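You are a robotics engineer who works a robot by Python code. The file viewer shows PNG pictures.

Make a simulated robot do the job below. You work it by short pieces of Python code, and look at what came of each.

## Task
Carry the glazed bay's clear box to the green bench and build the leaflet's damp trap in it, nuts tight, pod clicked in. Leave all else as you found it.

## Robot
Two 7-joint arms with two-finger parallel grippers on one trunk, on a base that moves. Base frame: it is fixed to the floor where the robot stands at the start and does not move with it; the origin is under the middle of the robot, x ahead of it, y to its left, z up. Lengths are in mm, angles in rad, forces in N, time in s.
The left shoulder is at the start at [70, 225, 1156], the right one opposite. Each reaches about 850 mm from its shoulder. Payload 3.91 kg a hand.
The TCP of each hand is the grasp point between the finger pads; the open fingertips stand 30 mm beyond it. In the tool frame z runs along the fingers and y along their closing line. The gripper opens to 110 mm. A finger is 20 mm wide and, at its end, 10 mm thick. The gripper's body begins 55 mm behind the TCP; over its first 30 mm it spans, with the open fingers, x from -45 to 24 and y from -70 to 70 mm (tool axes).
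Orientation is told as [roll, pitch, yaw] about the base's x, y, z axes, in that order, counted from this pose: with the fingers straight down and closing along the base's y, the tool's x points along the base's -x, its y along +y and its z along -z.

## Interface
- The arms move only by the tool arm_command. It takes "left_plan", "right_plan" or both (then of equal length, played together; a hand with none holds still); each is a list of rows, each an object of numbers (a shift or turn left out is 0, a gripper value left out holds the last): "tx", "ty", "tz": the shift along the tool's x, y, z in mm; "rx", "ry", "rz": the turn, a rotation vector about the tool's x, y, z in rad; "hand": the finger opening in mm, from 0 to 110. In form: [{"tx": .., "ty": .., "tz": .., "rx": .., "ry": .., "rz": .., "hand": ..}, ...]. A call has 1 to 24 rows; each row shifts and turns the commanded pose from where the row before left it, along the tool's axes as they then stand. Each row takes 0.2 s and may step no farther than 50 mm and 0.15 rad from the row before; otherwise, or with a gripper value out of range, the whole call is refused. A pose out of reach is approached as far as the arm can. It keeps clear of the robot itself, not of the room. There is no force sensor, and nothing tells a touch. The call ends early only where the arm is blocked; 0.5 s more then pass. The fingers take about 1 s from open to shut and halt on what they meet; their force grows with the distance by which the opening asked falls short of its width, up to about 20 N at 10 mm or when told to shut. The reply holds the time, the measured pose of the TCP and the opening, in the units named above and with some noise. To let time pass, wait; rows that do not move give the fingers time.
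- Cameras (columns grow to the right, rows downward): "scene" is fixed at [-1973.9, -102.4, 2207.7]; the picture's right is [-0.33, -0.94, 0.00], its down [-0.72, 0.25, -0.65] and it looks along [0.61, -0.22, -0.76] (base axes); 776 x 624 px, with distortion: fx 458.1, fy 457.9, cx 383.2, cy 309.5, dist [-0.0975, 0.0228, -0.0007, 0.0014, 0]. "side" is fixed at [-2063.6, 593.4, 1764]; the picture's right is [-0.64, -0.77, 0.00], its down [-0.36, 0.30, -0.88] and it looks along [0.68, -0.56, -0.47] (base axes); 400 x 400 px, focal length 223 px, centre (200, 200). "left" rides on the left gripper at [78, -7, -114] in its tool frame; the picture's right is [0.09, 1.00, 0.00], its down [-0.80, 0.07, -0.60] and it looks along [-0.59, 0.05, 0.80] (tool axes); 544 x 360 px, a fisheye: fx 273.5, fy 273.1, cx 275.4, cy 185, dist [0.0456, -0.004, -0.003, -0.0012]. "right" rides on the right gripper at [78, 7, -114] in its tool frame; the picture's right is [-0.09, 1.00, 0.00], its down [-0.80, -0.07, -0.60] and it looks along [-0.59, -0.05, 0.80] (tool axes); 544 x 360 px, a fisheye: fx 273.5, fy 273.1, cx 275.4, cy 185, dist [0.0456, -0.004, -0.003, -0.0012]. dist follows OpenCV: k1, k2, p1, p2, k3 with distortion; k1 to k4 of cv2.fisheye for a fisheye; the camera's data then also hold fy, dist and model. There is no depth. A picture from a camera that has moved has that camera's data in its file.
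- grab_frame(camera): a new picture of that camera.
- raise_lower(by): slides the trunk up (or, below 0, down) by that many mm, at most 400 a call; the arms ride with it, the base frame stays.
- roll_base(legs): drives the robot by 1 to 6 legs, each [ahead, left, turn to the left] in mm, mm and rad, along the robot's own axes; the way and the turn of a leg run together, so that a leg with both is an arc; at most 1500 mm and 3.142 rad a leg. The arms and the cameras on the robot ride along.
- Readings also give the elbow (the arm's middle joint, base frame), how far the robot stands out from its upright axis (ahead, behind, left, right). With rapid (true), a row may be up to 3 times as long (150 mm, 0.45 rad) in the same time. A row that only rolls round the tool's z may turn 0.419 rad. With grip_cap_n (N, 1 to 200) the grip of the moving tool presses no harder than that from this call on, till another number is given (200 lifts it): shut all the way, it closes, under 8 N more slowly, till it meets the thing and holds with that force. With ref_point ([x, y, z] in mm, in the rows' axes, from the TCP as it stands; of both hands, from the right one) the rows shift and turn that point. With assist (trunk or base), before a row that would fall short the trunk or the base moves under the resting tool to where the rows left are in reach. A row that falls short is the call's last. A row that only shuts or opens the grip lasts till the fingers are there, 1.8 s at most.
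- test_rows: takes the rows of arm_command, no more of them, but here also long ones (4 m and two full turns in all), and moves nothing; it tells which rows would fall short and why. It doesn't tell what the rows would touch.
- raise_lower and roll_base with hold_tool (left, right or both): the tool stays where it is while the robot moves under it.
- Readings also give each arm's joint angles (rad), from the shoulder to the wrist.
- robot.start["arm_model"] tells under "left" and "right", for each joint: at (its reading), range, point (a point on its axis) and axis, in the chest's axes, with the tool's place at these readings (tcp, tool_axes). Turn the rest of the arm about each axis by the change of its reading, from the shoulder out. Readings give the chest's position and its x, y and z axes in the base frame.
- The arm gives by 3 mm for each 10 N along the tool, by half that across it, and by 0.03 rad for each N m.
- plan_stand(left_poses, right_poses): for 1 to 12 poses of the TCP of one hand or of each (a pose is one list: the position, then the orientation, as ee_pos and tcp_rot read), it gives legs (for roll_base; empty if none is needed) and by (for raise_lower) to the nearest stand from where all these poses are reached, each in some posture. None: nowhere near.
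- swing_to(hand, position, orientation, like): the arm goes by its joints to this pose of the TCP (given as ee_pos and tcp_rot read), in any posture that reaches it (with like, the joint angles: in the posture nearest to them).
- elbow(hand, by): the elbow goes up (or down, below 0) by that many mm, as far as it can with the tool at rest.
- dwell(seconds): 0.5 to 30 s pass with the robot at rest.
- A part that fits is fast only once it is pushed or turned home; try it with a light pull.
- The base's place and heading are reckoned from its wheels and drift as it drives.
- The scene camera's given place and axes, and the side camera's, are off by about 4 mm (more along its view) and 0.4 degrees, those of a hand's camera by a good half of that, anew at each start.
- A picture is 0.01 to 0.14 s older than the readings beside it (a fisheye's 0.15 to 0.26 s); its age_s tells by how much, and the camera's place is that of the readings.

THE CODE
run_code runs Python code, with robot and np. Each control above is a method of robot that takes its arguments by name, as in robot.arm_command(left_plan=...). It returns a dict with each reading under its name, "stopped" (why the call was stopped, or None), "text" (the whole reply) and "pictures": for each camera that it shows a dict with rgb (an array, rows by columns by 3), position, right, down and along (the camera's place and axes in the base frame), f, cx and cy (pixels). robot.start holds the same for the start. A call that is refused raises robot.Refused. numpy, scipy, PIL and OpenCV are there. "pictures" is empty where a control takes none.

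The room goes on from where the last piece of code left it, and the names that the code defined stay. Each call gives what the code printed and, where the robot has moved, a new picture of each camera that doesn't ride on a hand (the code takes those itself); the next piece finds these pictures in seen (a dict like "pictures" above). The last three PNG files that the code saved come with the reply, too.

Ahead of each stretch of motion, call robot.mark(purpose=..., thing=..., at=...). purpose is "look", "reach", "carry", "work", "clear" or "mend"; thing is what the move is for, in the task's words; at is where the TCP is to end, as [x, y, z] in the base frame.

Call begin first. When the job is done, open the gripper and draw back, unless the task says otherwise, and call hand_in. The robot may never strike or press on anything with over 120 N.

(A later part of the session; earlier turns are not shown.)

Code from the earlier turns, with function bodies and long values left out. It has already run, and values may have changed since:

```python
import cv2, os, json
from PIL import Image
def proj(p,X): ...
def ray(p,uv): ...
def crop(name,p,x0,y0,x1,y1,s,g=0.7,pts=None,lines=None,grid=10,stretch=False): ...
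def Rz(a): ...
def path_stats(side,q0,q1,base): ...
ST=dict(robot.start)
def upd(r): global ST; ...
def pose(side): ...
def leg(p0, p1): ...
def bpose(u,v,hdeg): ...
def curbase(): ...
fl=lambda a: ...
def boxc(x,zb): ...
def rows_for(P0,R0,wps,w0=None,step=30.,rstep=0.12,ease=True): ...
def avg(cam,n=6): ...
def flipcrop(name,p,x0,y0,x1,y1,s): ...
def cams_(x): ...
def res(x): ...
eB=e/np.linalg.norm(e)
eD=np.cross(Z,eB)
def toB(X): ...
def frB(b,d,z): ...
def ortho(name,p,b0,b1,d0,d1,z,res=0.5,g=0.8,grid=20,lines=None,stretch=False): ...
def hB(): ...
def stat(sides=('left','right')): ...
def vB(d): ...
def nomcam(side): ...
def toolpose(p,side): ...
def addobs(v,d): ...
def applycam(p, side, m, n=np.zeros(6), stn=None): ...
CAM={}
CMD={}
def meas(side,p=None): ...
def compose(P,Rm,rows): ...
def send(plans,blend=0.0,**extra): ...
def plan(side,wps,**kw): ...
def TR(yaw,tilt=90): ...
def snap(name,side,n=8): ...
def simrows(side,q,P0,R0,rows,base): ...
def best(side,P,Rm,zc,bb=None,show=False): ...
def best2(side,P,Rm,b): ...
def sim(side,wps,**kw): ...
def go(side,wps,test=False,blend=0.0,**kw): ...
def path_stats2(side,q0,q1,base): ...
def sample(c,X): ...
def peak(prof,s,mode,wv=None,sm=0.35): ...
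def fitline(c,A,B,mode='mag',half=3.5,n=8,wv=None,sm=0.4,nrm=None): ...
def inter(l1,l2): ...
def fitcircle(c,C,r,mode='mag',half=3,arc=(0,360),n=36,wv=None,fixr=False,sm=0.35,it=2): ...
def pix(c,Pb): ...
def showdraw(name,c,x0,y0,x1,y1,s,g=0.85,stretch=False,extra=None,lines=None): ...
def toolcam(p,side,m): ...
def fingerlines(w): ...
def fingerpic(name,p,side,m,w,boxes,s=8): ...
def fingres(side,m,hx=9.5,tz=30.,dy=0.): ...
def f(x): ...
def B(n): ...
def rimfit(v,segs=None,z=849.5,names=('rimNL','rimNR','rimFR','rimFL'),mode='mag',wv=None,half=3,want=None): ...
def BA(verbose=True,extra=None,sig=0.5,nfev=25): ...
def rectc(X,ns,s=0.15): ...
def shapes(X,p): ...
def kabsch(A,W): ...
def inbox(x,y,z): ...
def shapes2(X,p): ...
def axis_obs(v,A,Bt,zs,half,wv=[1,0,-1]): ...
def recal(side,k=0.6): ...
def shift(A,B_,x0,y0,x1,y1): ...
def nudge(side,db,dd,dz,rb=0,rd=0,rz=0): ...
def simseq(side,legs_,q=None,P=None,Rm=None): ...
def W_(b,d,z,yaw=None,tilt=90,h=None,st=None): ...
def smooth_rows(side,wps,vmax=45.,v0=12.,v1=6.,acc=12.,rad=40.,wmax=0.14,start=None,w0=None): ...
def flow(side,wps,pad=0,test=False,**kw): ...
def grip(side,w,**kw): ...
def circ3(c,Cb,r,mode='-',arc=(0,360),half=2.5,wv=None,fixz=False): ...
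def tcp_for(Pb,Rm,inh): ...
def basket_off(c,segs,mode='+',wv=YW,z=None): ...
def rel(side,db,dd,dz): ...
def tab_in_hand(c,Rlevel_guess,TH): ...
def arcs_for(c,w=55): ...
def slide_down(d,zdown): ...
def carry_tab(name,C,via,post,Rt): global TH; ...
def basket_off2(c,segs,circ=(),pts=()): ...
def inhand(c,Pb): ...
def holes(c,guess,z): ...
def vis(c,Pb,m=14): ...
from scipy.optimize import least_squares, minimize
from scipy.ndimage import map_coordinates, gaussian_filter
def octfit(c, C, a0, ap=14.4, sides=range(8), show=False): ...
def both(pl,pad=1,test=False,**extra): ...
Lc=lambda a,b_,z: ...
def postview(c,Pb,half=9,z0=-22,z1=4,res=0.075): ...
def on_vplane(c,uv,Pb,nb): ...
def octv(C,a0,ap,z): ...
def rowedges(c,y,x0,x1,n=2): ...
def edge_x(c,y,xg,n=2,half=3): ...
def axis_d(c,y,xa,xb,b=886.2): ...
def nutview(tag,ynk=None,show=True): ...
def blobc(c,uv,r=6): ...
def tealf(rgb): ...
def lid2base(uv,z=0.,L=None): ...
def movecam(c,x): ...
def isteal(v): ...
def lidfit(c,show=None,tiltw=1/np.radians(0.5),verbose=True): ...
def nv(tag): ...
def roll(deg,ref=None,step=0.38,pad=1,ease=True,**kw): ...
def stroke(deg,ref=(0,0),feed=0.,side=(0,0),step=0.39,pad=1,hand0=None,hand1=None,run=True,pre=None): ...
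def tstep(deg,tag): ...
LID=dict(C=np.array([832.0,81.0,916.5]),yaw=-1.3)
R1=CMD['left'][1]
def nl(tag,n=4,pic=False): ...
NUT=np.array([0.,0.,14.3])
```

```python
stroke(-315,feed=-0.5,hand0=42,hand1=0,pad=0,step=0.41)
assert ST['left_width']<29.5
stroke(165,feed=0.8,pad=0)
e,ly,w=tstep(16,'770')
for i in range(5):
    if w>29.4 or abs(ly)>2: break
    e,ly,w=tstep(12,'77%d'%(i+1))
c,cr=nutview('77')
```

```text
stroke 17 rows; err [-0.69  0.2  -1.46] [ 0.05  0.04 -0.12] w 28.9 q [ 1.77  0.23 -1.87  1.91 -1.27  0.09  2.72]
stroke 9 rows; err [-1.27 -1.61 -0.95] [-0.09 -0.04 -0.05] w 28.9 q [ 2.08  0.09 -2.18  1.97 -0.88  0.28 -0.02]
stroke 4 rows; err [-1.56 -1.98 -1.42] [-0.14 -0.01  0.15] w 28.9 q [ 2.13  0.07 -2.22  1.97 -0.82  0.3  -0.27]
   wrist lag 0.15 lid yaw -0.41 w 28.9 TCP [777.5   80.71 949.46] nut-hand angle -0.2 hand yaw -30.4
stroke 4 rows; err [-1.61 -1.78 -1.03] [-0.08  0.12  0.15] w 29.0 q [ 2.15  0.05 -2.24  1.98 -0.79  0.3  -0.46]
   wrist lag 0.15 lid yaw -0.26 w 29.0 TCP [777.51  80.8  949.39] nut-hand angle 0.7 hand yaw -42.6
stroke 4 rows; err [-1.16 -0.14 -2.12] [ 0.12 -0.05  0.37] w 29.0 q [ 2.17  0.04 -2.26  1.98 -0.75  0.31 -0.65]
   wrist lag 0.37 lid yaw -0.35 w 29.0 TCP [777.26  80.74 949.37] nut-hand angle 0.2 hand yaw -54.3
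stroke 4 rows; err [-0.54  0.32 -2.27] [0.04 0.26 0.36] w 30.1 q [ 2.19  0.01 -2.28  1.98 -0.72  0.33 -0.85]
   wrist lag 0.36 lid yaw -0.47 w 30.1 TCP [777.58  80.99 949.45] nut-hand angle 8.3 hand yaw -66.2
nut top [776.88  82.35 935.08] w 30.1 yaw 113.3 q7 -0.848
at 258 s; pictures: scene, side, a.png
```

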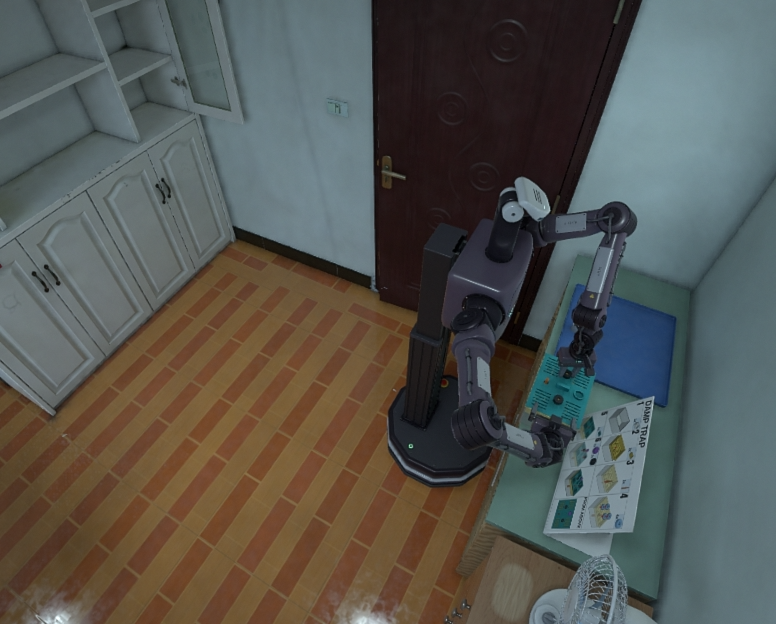

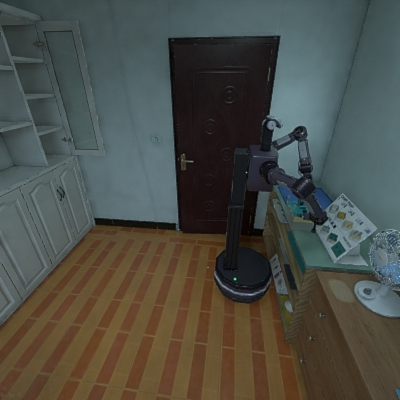

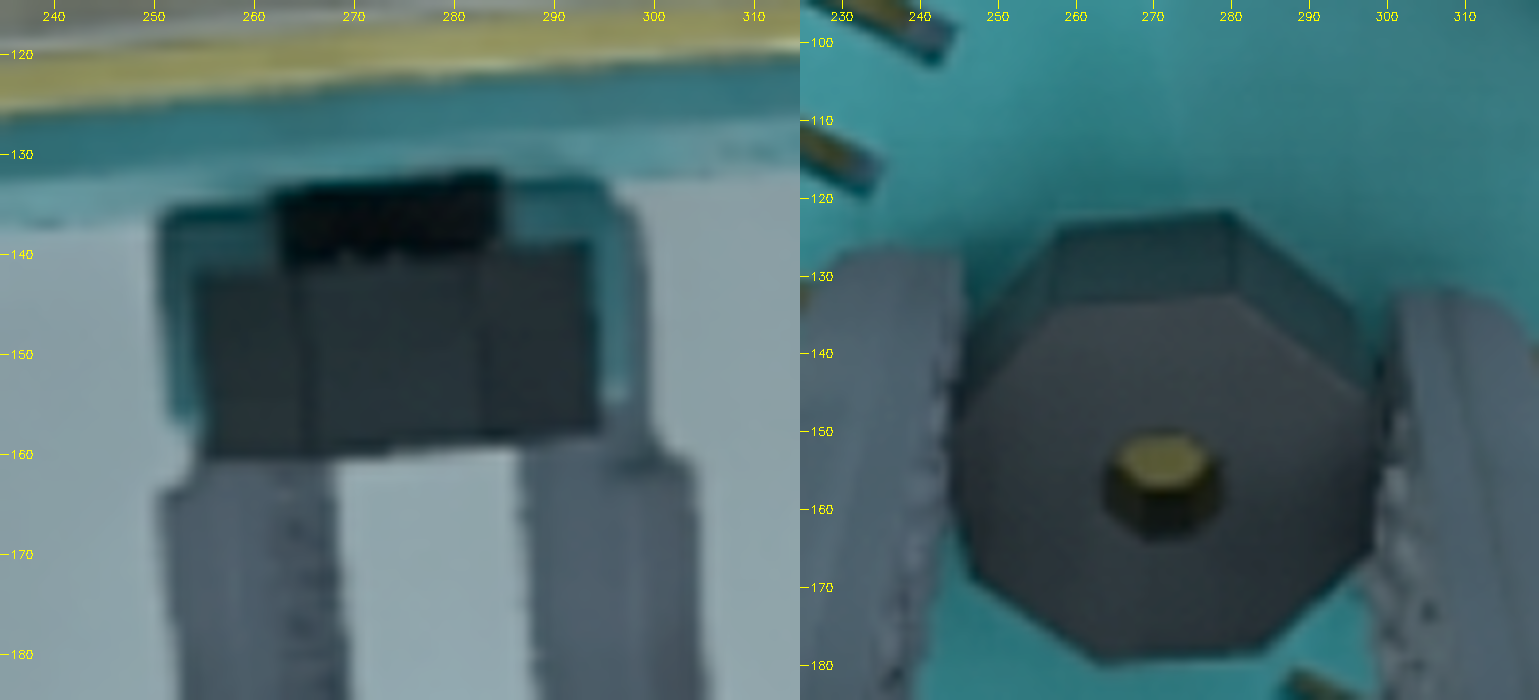

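```python
Pb=(260.7,143.8,825.5); L=[]
for k,c in CAM.items():
    if k[0] in 'LT' and 'rgb' in c and c['rgb'].shape[1]==544:
        ok,dist,uv=vis(c,Pb)
        if ok and dist<330: L.append((round(dist),k))
L.sort(); print(L)
def circ(C,r,z,n=24): return [frB(C[0]+r*np.cos(a),C[1]+r*np.sin(a),z) for a in np.linspace(0,2*np.pi,n+1)]
th=[]
for dist,k in L[:8]:
    cc=CAM[k]; uv=proj(cc,frB(260.7,143.8,815))[0].astype(int); h=int(7500/dist); x0=min(max(0,uv[0]-h),544-2*h); y0=max(0,uv[1]-h)
    crop('t.png',cc,x0,y0,x0+2*h,y0+2*h,320/(2*h),g=0.6,grid=0); t=cv2.resize(np.array(Image.open('t.png')),(320,320)); cv2.putText(t,k,(4,16),0,0.55,(255,255,0),2); th.append(t)
while len(th)%4: th.append(np.zeros_like(th[0]))
Image.fromarray(np.vstack([np.hstack(th[i:i+4]) for i in range(0,len(th),4)])).save('t.png')
cr=CAM['R70']; crop('b.png',cr,185,125,245,160,14,g=0.8,grid=5)
for uv in[(199.2,141),(233.5,138),(200,149),(233.8,146)]: print(on_vplane(cr,uv,(833,0,0),(1,0)))
simseq('left',[('to pod',[W_(777.5,82,995,-247),W_(640,105,985,-232),W_(300,140,915,-212),W_(260.7,143.8,880,-210)]),('down',[W_(260.7,143.8,843,-210)]),('up',[W_(260.7,143.8,890,-210),W_(660,140,995,-190),W_(833,137,995,-181)]),('in',[W_(833,137,950,-181)])])
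```

```text
[(146, 'L41'), (146, 'L42'), (272, 'L48'), (299, 'L28'), (299, 'L29')]
[833.   153.57 918.34]
[833.   119.61 918.81]
[833.   153.56 926.12]
[833.   120.01 926.39]
to pod ok [ 2.05  1.27 -2.56  1.48 -1.06  0.18 -1.89] m [0.59 0.44 0.01 0.33 0.28 1.59 1.11] elb [ 266. -126. 1278.]
down ok [ 1.92  1.22 -2.56  1.43 -0.93  0.2  -1.86] m [0.98 1.32 0.01 1.06 0.47 1.81 1.12] elb [ 272. -109. 1270.]
up ok [ 1.91  0.03 -1.9   1.61 -1.24  0.32  0.  ] m [0.84 0.44 0.01 0.49 0.23 1.69 1.1 ] elb [ 559.   62. 1339.]
in ok [ 1.83  0.01 -1.96  1.59 -1.18  0.25 -0.  ] m [1.1  0.41 0.6  0.91 0.26 1.73 3.  ] elb [ 565.   69. 1315.]
at 258 s; pictures: t.png, b.png
```

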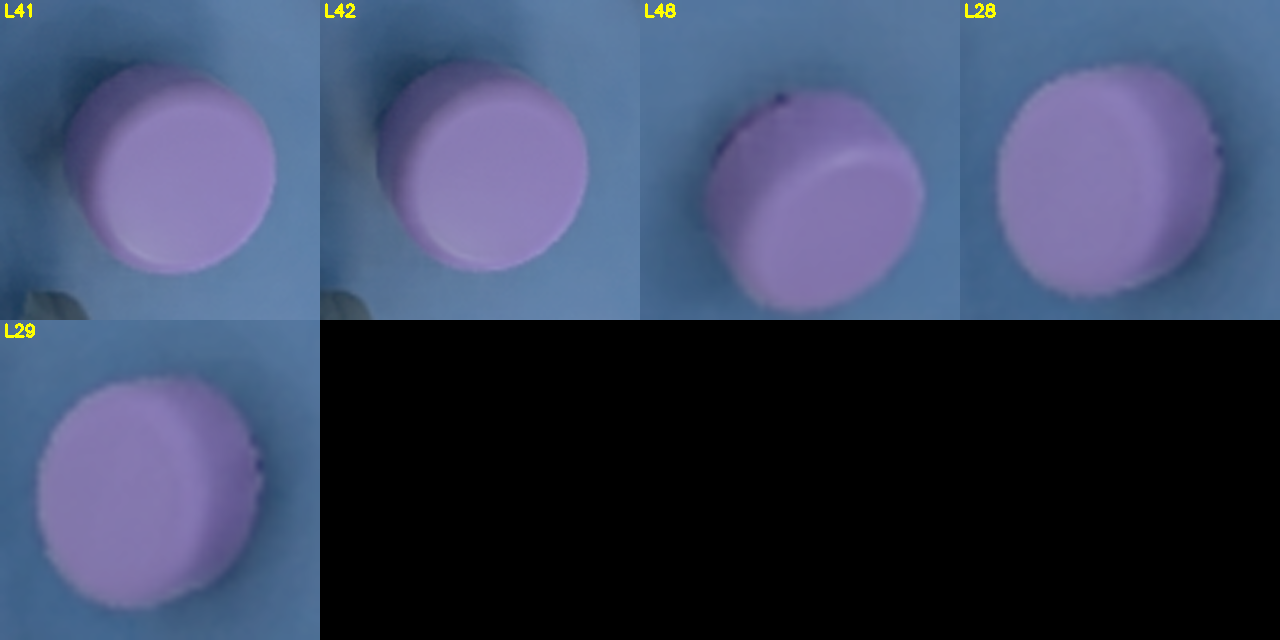

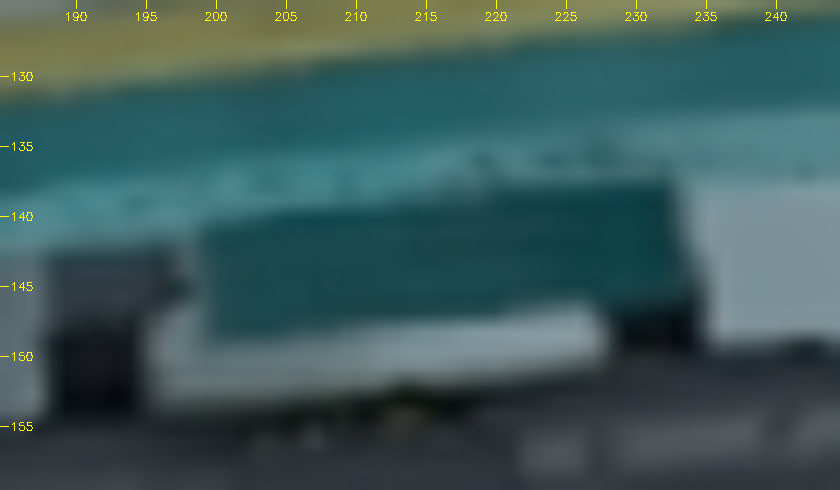

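```python
robot.mark(purpose='clear',thing='second nut',at=[float(v) for v in rel('left',0,0,45)])
grip('left',44)
robot.mark(purpose='reach',thing='purple pod',at=[float(v) for v in frB(260.7,143.8,843)])
flow('left',[(rel('left',0,0,44),CMD['left'][1],50.),W_(640,105,990,-232),W_(290,141,915,-203),W_(260.7,143.8,878,-200)],v0=12,v1=8,rad=25,wmax=0.148,pad=2)
stat()
c=snap('L78','left'); cr=snap('R78','right')
crop('a.png',c,180,60,370,200,5,g=0.7,grid=20,lines=[circ((260.7,143.8),16.5,825.5)])
crop('b.png',cr,100,85,440,185,3.5,g=0.8)
```

```text
left 1 rows; at [776.5  80.8 950.3] err [-1.  -1.2 -1.4] [ 0.13  0.06 -0.38] w 44.3
left 19 rows; at [261.6 144.8 874.6] err [ 0.9  1.  -3.4] [-0.06 -0.2  -0.47] w 50.4
t 263.8 base [ 775.46 -295.79] -0.2 chest z 1243.9
left tcp [261.7 145.  874.9] rpy [  0.2   0.  159.5] w 50.4 elb [ 266. -121. 1248.] q [ 1.77  1.29 -2.18  1.41 -1.16  0.12 -1.79]
right tcp [958.9  79.1 938.8] rpy [  0.  -63.3  90.4] w 110.0 elb [1281. -121. 1286.] q [-1.01  1.94  0.24  2.    0.    0.75  0.87]
at 264 s; pictures: scene, side, a.png, b.png
```

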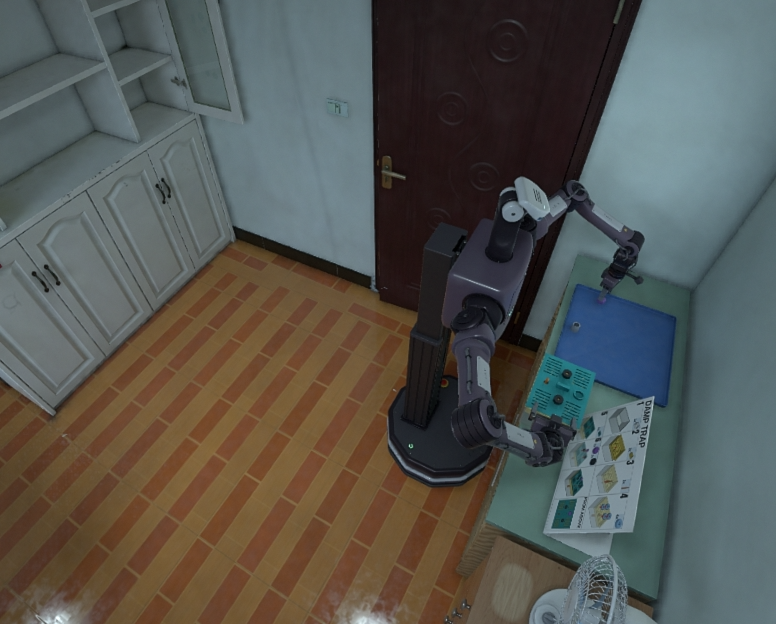

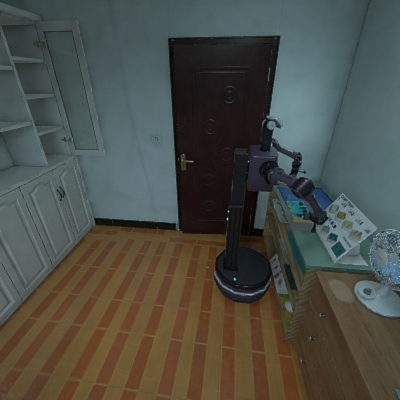

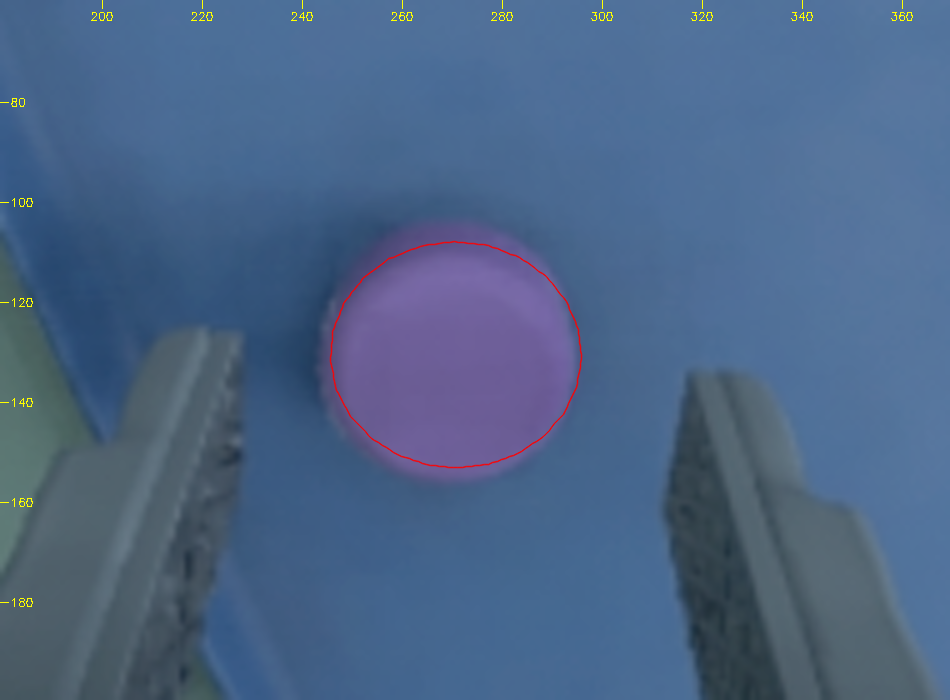

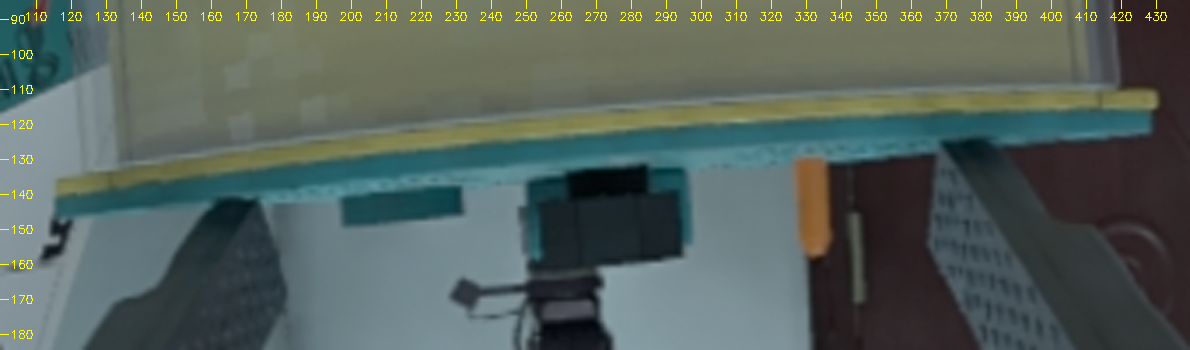

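```python
def podcontour(c,Pb,maxr=60):
    v=c['rgb'].astype(float); s=gaussian_filter((v[...,0]-v[...,1])/(v[...,2]+5),0.6); uv0=proj(c,frB(*Pb))[0]; out=[]
    for a in np.linspace(0,2*np.pi,48,endpoint=False):
        rr=np.arange(3,maxr,0.25); U=uv0+np.outer(rr,[np.cos(a),np.sin(a)])
        ok=(U[:,0]>1)&(U[:,0]<542)&(U[:,1]>1)&(U[:,1]<358); U=U[ok]; f=map_coordinates(s,[U[:,1],U[:,0]],order=1)
        i=np.argmax(f<-0.09)
        if i>0: out.append(U[i-1]+(U[i]-U[i-1])*(f[i-1]+0.09)/(f[i-1]-f[i]))
    return np.array(out)
def podres(c,UV,C,r,zt,zb,fil=3.):
    D=ray(c,UV); D=np.c_[D@eB,D@eD,D[:,2]]; O=toB(c['position']); zs=np.linspace(zb,zt,60); rz=np.where(zs>zt-fil,r-fil+np.sqrt(np.clip(fil**2-(zs-zt+fil)**2,0,None)),r)
    t=(zs[None,:]-O[2])/D[:,2:3]; X=O[0]+t*D[:,0:1]-C[0]; Y=O[1]+t*D[:,1:2]-C[1]
    return (np.hypot(X,Y)-rz).min(1)
ks=['L78','L41','L42','L48','L28','L29']; UVs={k:podcontour(CAM[k],(260.7,143.8,820)) for k in ks}
def rs(x):
    out=[]
    for i,k in enumerate(ks): out+= [podres(CAM[k],UVs[k],x[:2]+x[5+2*i:7+2*i],x[2],x[3],x[4]),x[5+2*i:7+2*i]*0.4]
    return np.concatenate(out)
r=least_squares(rs,np.r_[260.7,143.8,16.5,825.5,812,np.zeros(12)],loss='soft_l1',f_scale=0.3); print(r.x[:5],r.x[5:].reshape(-1,2),np.std(r.fun))
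PODC=r.x[:2]+r.x[5:7]; PODX=r.x[:5]; print(PODC,toB(CAM['L78']['P']))
```

```text
[259.64 143.02  16.61 828.49 812.76] [[-0.34 -0.78]
 [ 0.63  0.6 ]
 [-0.69 -0.16]
 [-2.22  0.  ]
 [ 0.58 -0.2 ]
 [ 0.95  0.5 ]] 0.3740586064997916
[259.3  142.24] [261.6  144.79 874.6 ]
at 264 s; pictures: none, as the robot has not moved
```

```python
R1=CMD['left'][1]
flow('left',[(rel('left',-2.2,-2.4,-16),R1,None),(rel('left',-2.2,-2.4,-29.6),R1,44.)],v0=10,v1=4,vmax=16,pad=2)
c=snap('L79','left'); UV=podcontour(c,(259.5,142.5,822))
def podfit(c,UV,C0,zt,r0=16.6,fixz=True):
    f=lambda x:podres(c,UV,x[:2],r0,zt,zt-15.8)
    r=least_squares(f,np.array(C0,float),loss='soft_l1',f_scale=0.3); return r.x,np.std(r.fun)
C,e=podfit(c,UV,(259.3,142.2),828.5); print(C,e,toB(c['P']),inhand(c,(C[0],C[1],828.5)))
crop('a.png',c,180,80,370,220,5,g=0.7,grid=20,lines=[circ(C,16.6,825.5),circ(C,16.6,812.7)])
```

```text
left 5 rows; at [257.8 142.  846.7] err [-0.7  0.6 -1.7] [ 0.19 -0.1  -0.41] w 44.5
[258.07 143.03] 0.17903049842323795 [257.76 142.04 846.67] [ 0.97 -0.06 18.18]
at 265 s; pictures: scene, side, a.png
```

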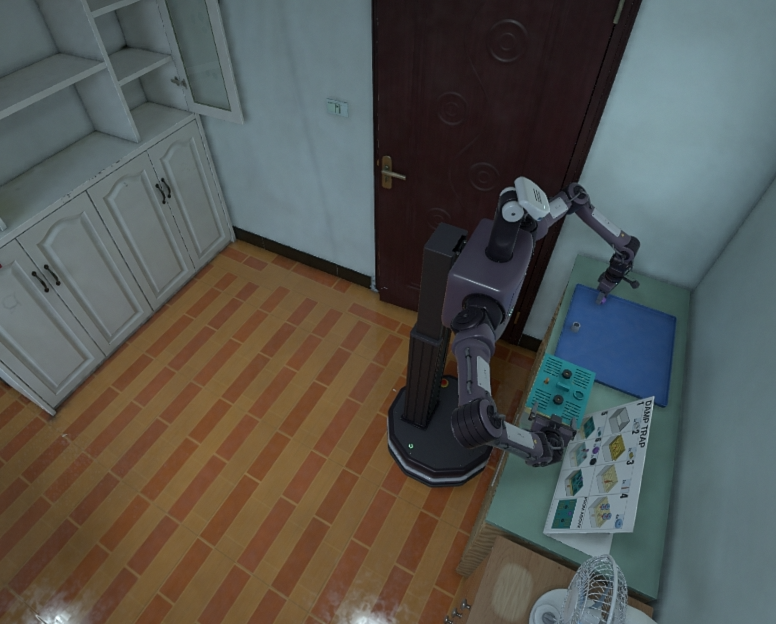

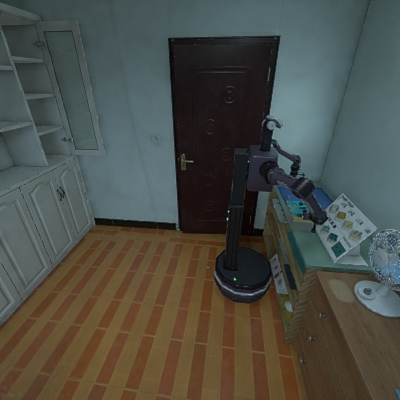

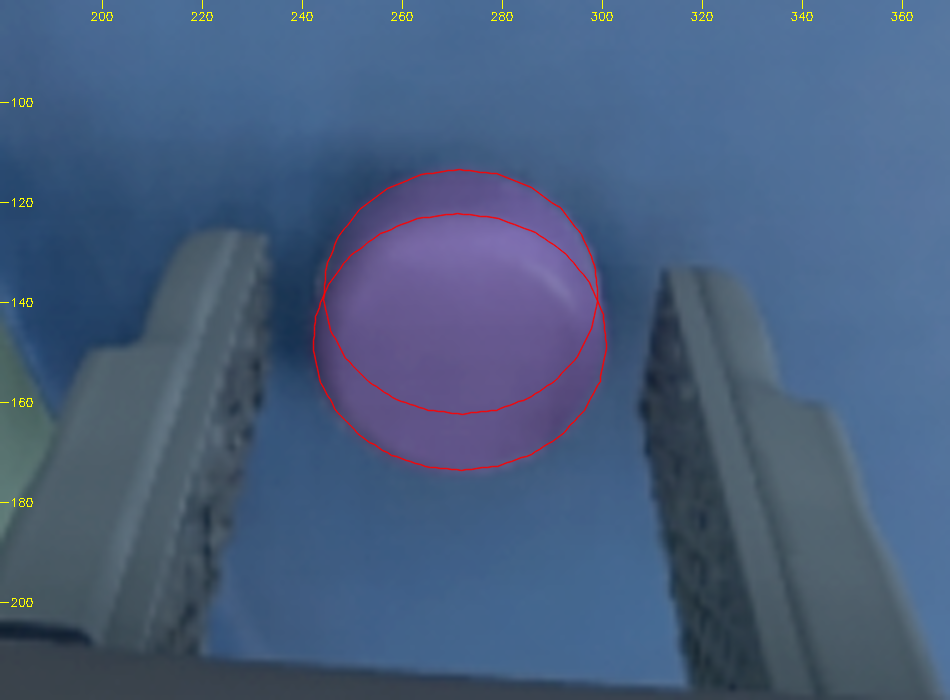

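```python
send({'left':[{'tz':1.4,'tx':0.6,'hand':38.},{'hand':0.0}]})
c=snap('L80','left'); UV=podcontour(c,(258.1,143,822)); 
uv0=proj(c,frB(258.1,143,822))[0]; keep=np.abs(UV[:,0]-uv0[0])<21; C,e=podfit(c,UV[keep],(258.1,143),828.5); POD=inhand(c,(C[0],C[1],828.5)); print(C,e,POD,ST['left_width'])
crop('a.png',c,200,90,350,200,6,g=0.7,grid=20,lines=[circ(C,16.6,825.5),circ(C,16.6,812.7)])
LID0=dict(C=np.array([832.0,80.0,916.5]),yaw=0.0); LID1=dict(LID)
for k,L in(('Q62',LID0),('Q67',LID0),('Q770',LID1),('Q771',LID1),('Q61',LID0)):
    q=CAM[k]; g=toB(lid2base((0,56),8,L)[0])
    for r_ in (17,):
        Cc,rr,e,n=fitcircle(q,g,r_,'mag',half=1.8,it=3); a=np.radians(L['yaw']); dl=Cc[:2]-L['C'][:2]
        print(k,'ring in lid',np.array([dl[0]*np.cos(a)+dl[1]*np.sin(a),-dl[0]*np.sin(a)+dl[1]*np.cos(a)]),round(rr,2),round(e,2),n)
```

```text
left 2 rows; at [257.1 142.6 844.6] err [-1.6  0.6 -2.4] [ 0.04 -0.24 -0.47] w 32.4
[257.54 143.23] 0.14565886353527108 [ 0.75  0.14 16.12] 32.4
Q62 ring in lid [-0.12 55.86] 17.05 0.02 36
Q67 ring in lid [-0.17 55.79] 17.05 0.03 36
Q770 ring in lid [ 0.09 55.89] 17.03 0.01 21
Q771 ring in lid [-0.   55.93] 17.03 0.01 18
Q61 ring in lid [ 0.   56.04] 16.89 0.1 36
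at 266 s; pictures: scene, side, a.png
```

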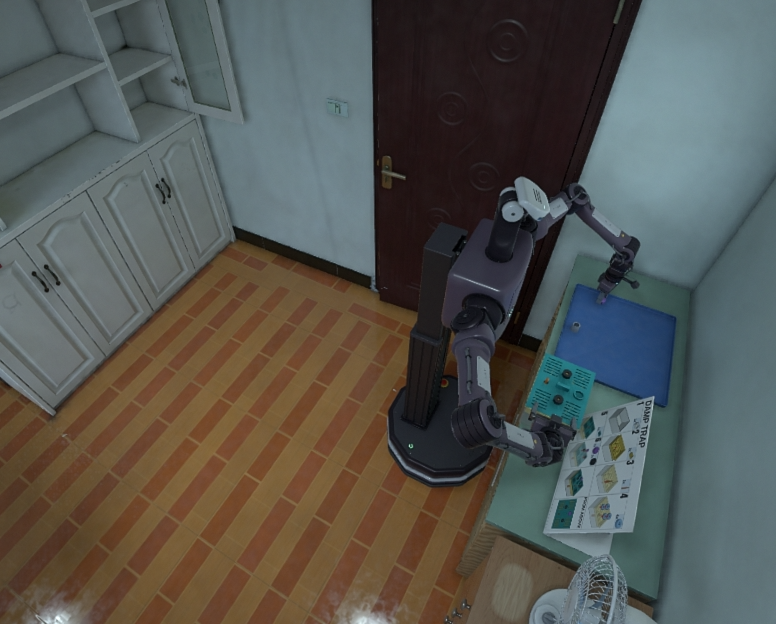

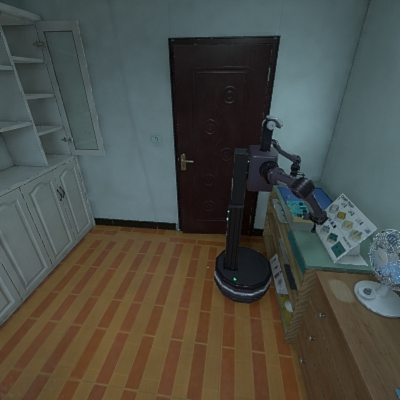

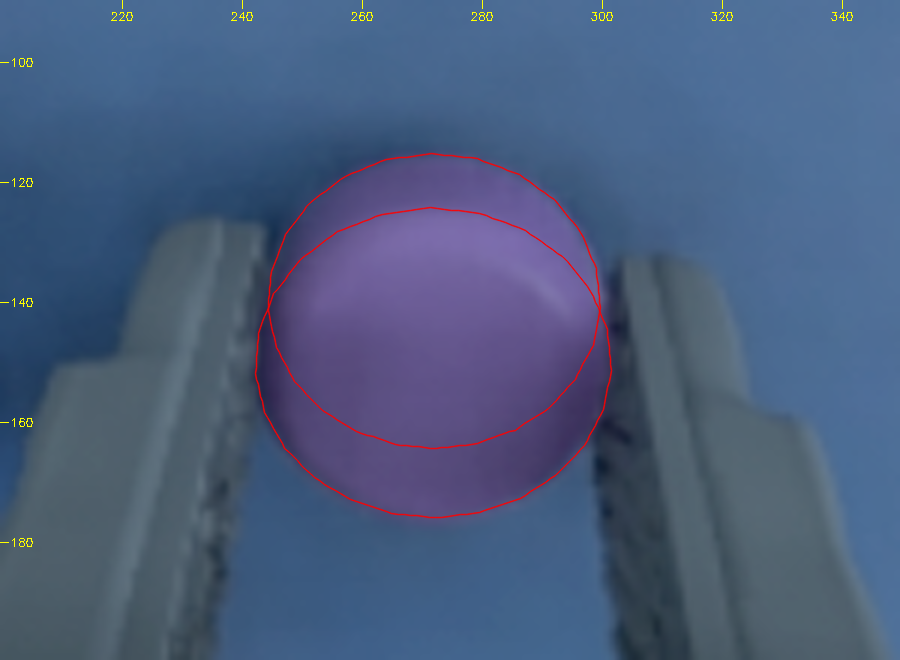

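```python
RING=toB(lid2base((0,56),8)[0]); print(RING)
robot.mark(purpose='carry',thing='purple pod',at=[float(v) for v in frB(RING[0],RING[1],957)])
Rm=TR(-181); Pt=toB(frB(RING[0]-0.3,RING[1]+0.6,0)-Rm@POD)
flow('left',[(rel('left',0,0,45),CMD['left'][1],None),W_(640,140,995,-187),W_(Pt[0],Pt[1],996,-181),W_(Pt[0],Pt[1],974,-181)],v0=10,v1=5,rad=22,pad=2)
c=snap('L81','left'); cr=snap('R81','right'); q=lidfit(c); CAM['Q81']=q
print('pod top',toB(q['P']+q['R']@POD),'plug bottom',toB(q['P']+q['R']@(POD+[0,0,24.2])),'w',ST['left_width'])
crop('a.png',q,100,20,460,240,3,g=0.8,grid=20,lines=[circ(RING,17,RING[2])])
crop('b.png',cr,180,120,260,195,11,g=0.7)
```

```text
[833.27 136.99 924.5 ]
left 20 rows; at [833.1 133.5 973.2] err [ 0.3 -3.4 -0.8] [ 0.01 -0.22 -0.38] w 32.4
lidfit n 159 mad 0.07 dP [ 2.25  1.29 -0.57] dR [-0.22  0.02  0.22] bias -0.04 TCP [835.34 134.74 972.61]
pod top [835.56 135.43 956.49] plug bottom [835.65 135.34 932.29] w 32.4
at 270 s; pictures: scene, side, a.png, b.png
```

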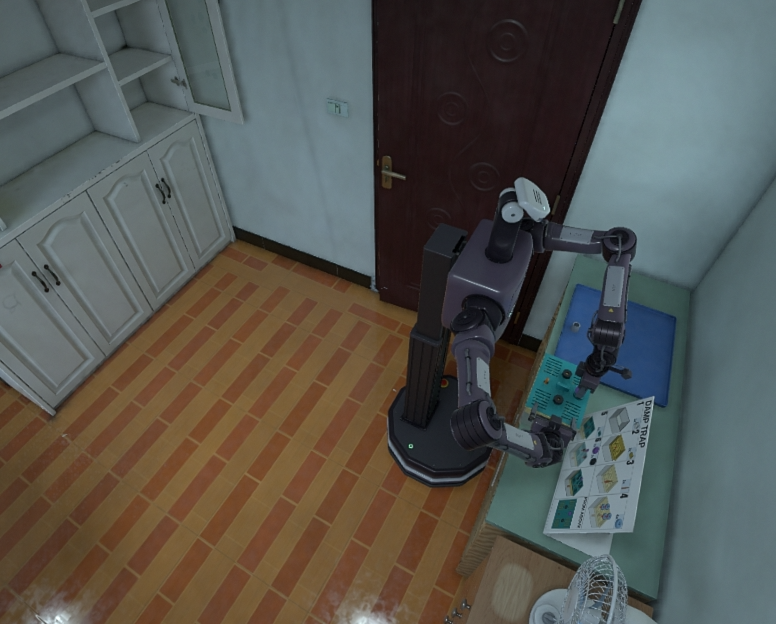

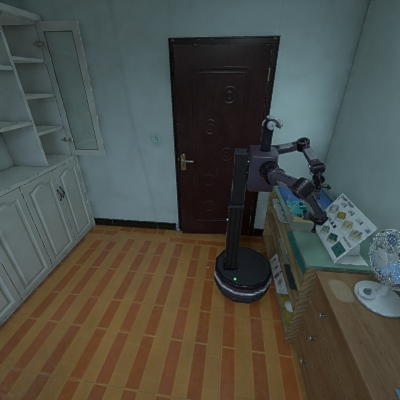

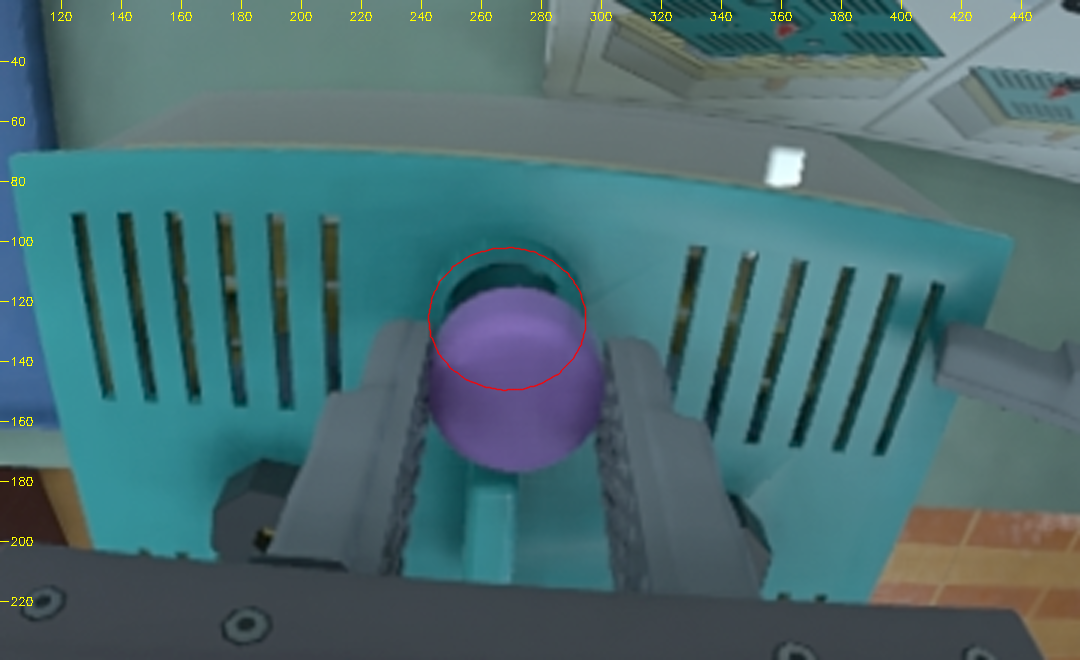

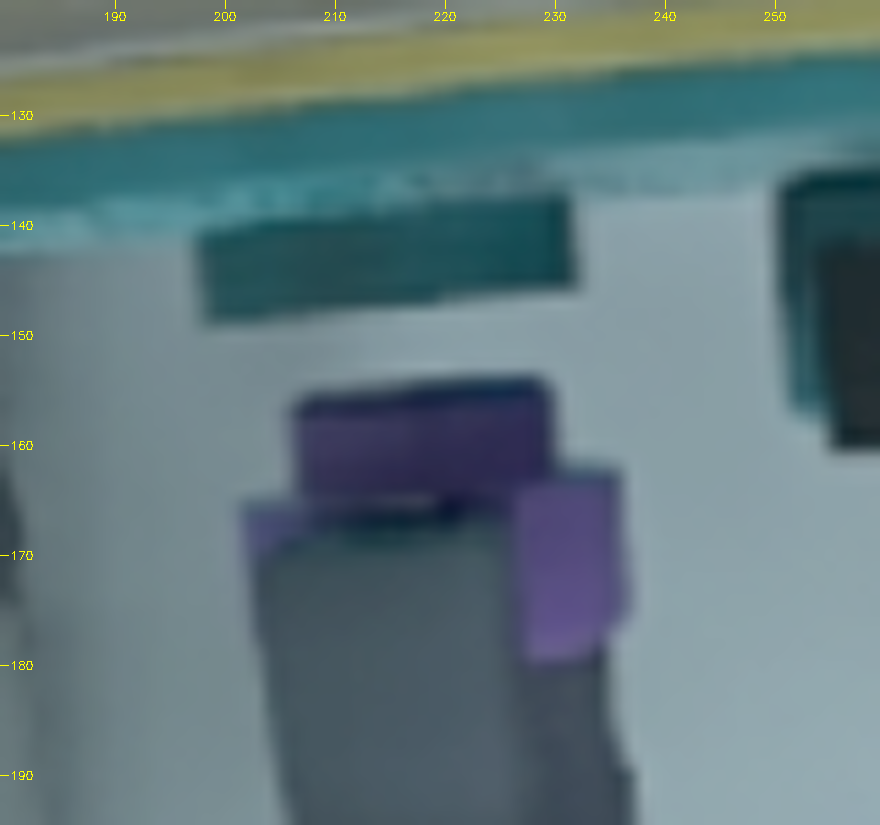

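```python
cr=CAM['R81']
def ring_plug(cr,yp,bp,xa,xb):
    rg=axis_d(cr,143,197.8,232,b=833.3); pl=axis_d(cr,yp,xa,xb,b=bp); print('ring',rg,'plug',pl)
ring_plug(cr,159,835.6,206,230)
R1=CMD['left'][1]
flow('left',[(rel('left',-2.3,1.8,-3),R1,None),(rel('left',-2.3,1.8,-6.3),R1,None)],v0=4,v1=3,vmax=5,pad=2)
c=snap('L82','left'); cr=snap('R82','right'); q=lidfit(c); CAM['Q82']=q
print('plug bottom',toB(q['P']+q['R']@(POD+[0,0,24.2])))
ring_plug(cr,153,833.3,204,228)
crop('b.png',cr,180,120,260,195,11,g=0.7)
```

```text
ring (array([833.3 , 137.36, 921.44]), np.float64(34.413922059742724)) plug (array([835.6 , 134.86, 936.9 ]), np.float64(23.68919947339119))
left 4 rows; at [830.3 136.9 967.1] err [-0.2 -1.8 -0.6] [ 0.03 -0.17 -0.36] w 32.4
lidfit n 159 mad 0.07 dP [ 0.51  0.36 -0.38] dR [-0.11  0.01  0.25] bias -0.05 TCP [830.8  137.22 966.73]
plug bottom [831.07 137.91 926.41]
ring (array([833.3 , 137.43, 921.47]), np.float64(34.436363155208426)) plug (array([833.3 , 136.99, 931.16]), np.float64(23.56924122910934))
at 271 s; pictures: scene, side, b.png
```

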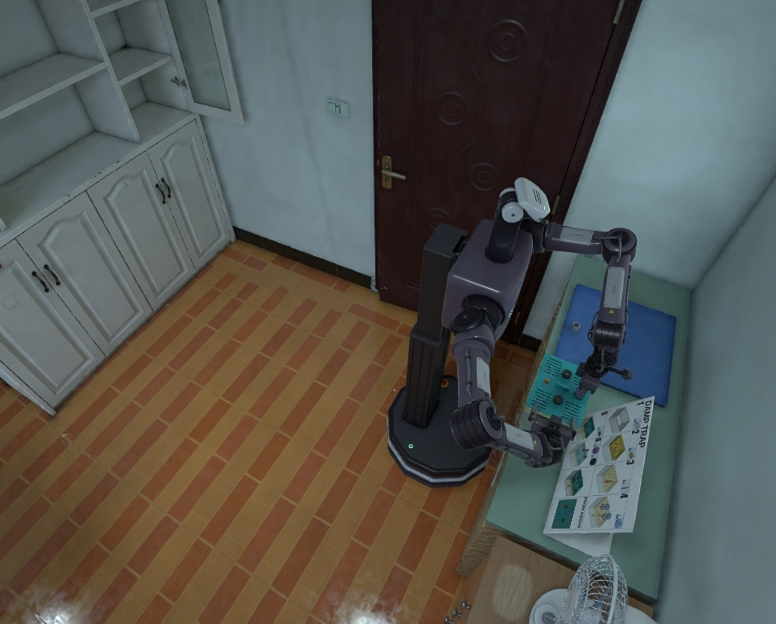

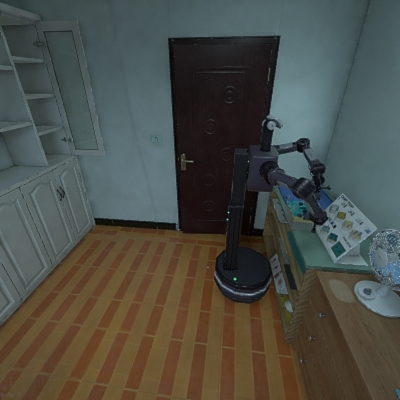

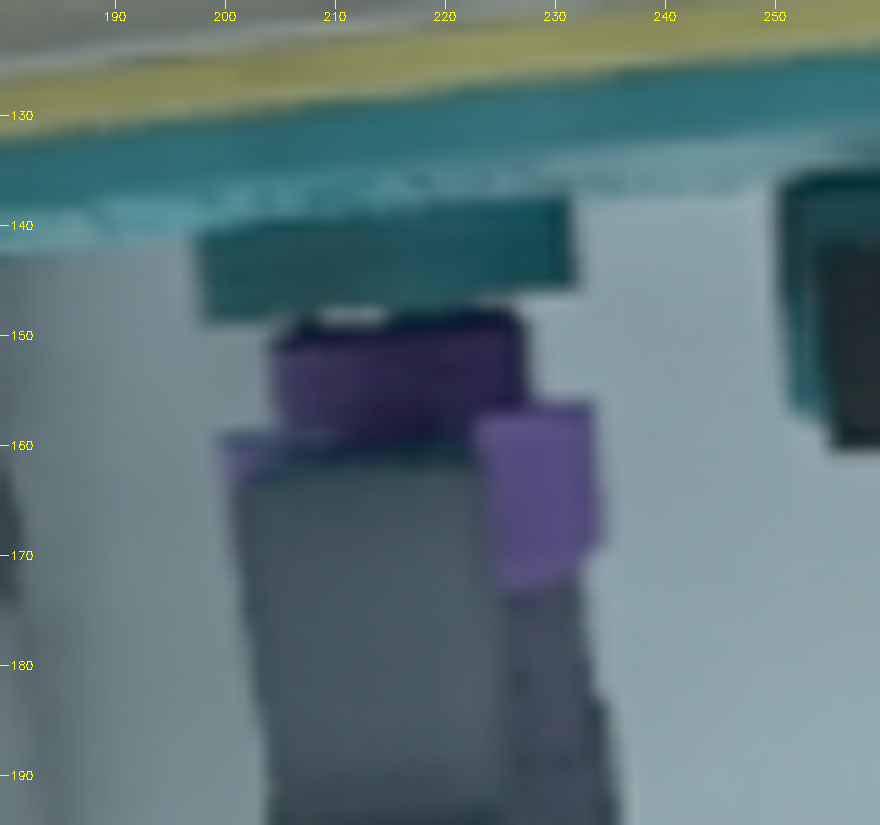

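```python
robot.mark(purpose='work',thing='purple pod',at=[float(v) for v in frB(RING[0],RING[1],957)])
R1=CMD['left'][1]
send({'left':plan('left',[(rel('left',2.1,-0.2,0),R1,None,3),(rel('left',2.1,-0.2,-0.5),R1,None,3),(rel('left',2.1,-0.2,-10.5),R1,None,2.0)])+[{'tx':0.}]*2})
def pv(tag):
    c=snap('L'+tag,'left'); cr=snap('R'+tag,'right'); q=lidfit(c); CAM['Q'+tag]=q
    print('cmd',toB(CMD['left'][0]),'plug bottom if no slip',toB(q['P']+q['R']@(POD+[0,0,24.2])),'w',ST['left_width'],'slip px',shift(CAM['L81'],c,252,160,292,182))
    crop('a.png',cr,180,120,260,195,9,g=0.7); crop('b.png',c,225,95,320,190,7.105,g=0.7)
    A=np.array(Image.open('a.png')); Bq=np.array(Image.open('b.png')); h=min(len(A),len(Bq)); Image.fromarray(np.hstack([A[:h],Bq[:h]])).save('a.png')
    import os; os.remove('b.png'); return q
q=pv('83')
```

```text
left 9 rows; at [832.3 135.9 957.8] err [-0.4 -2.5  0.6] [ 0.05  0.   -0.39] w 32.1
lidfit n 157 mad 0.07 dP [ 1.04  0.86 -0.14] dR [-0.04 -0.01  0.21] bias -0.04 TCP [833.3  136.8  957.66]
cmd [832.61 138.44 957.2 ] plug bottom if no slip [833.46 137.56 917.33] w 32.1 slip px (0.952, array([0.18, 0.27], dtype=float32))
at 273 s; pictures: scene, side, a.png
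```

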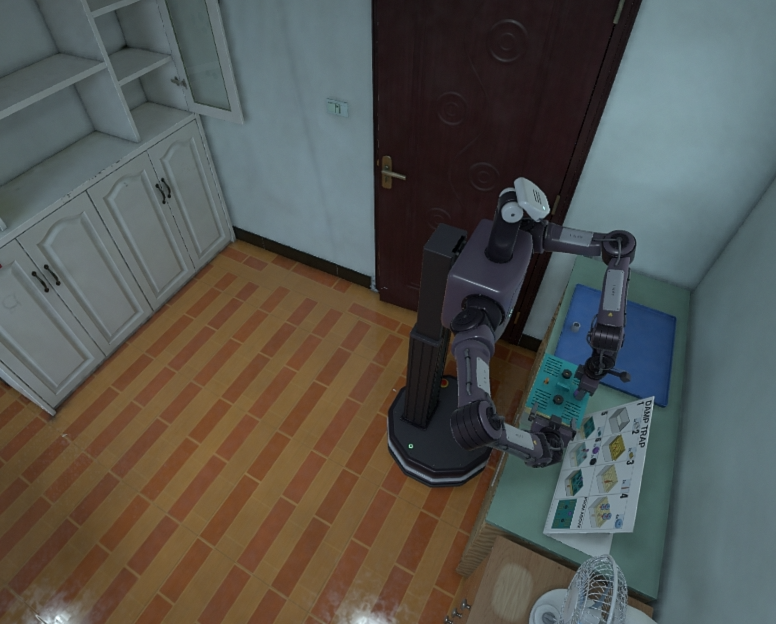

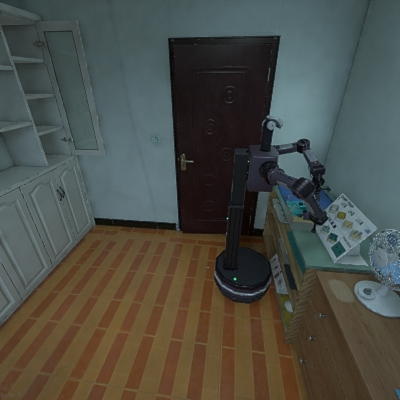

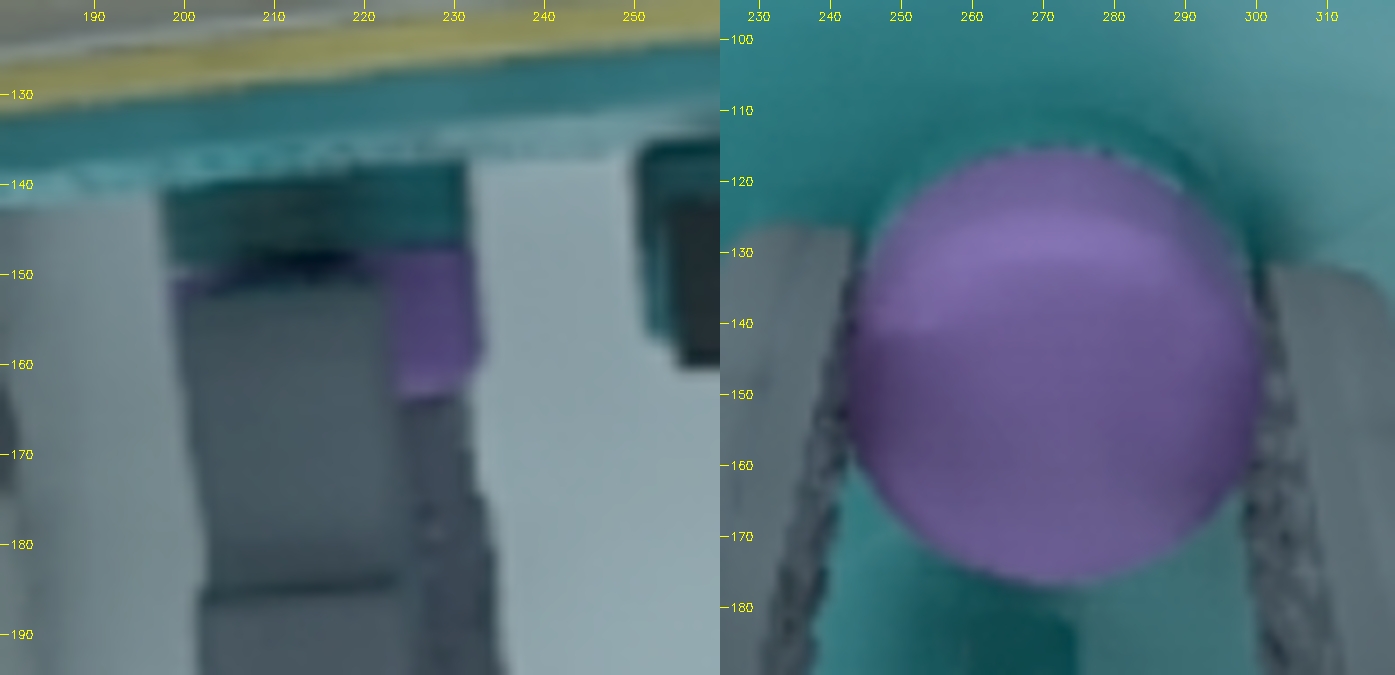

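```python
R1=CMD['left'][1]
send({'left':plan('left',[(rel('left',0,-0.4,-4.5),R1,None,1.5)])+[{'tx':0.}]*2})
q=pv('84')
A,Bq=CAM['R83'],CAM['R84']
print('pod vs ring in right cam',shift(A,Bq,224,150,238,168),shift(A,Bq,222,132,238,144))
```

```text
left 6 rows; at [832.3 135.9 957.8] err [-0.3 -2.1  5.1] [ 0.09  0.02 -0.38] w 32.1
lidfit n 157 mad 0.07 dP [ 1.05  0.92 -0.17] dR [-0.12  0.06  0.21] bias -0.03 TCP [833.34 136.83 957.62]
cmd [832.61 138.04 952.7 ] plug bottom if no slip [833.45 137.56 917.3 ] w 32.1 slip px (0.902, array([1.28, 0.85], dtype=float32))
pod vs ring in right cam (0.997, array([-0.64,  0.06], dtype=float32)) (0.987, array([-0.6 ,  0.21], dtype=float32))
at 275 s; pictures: scene, side, a.png
```

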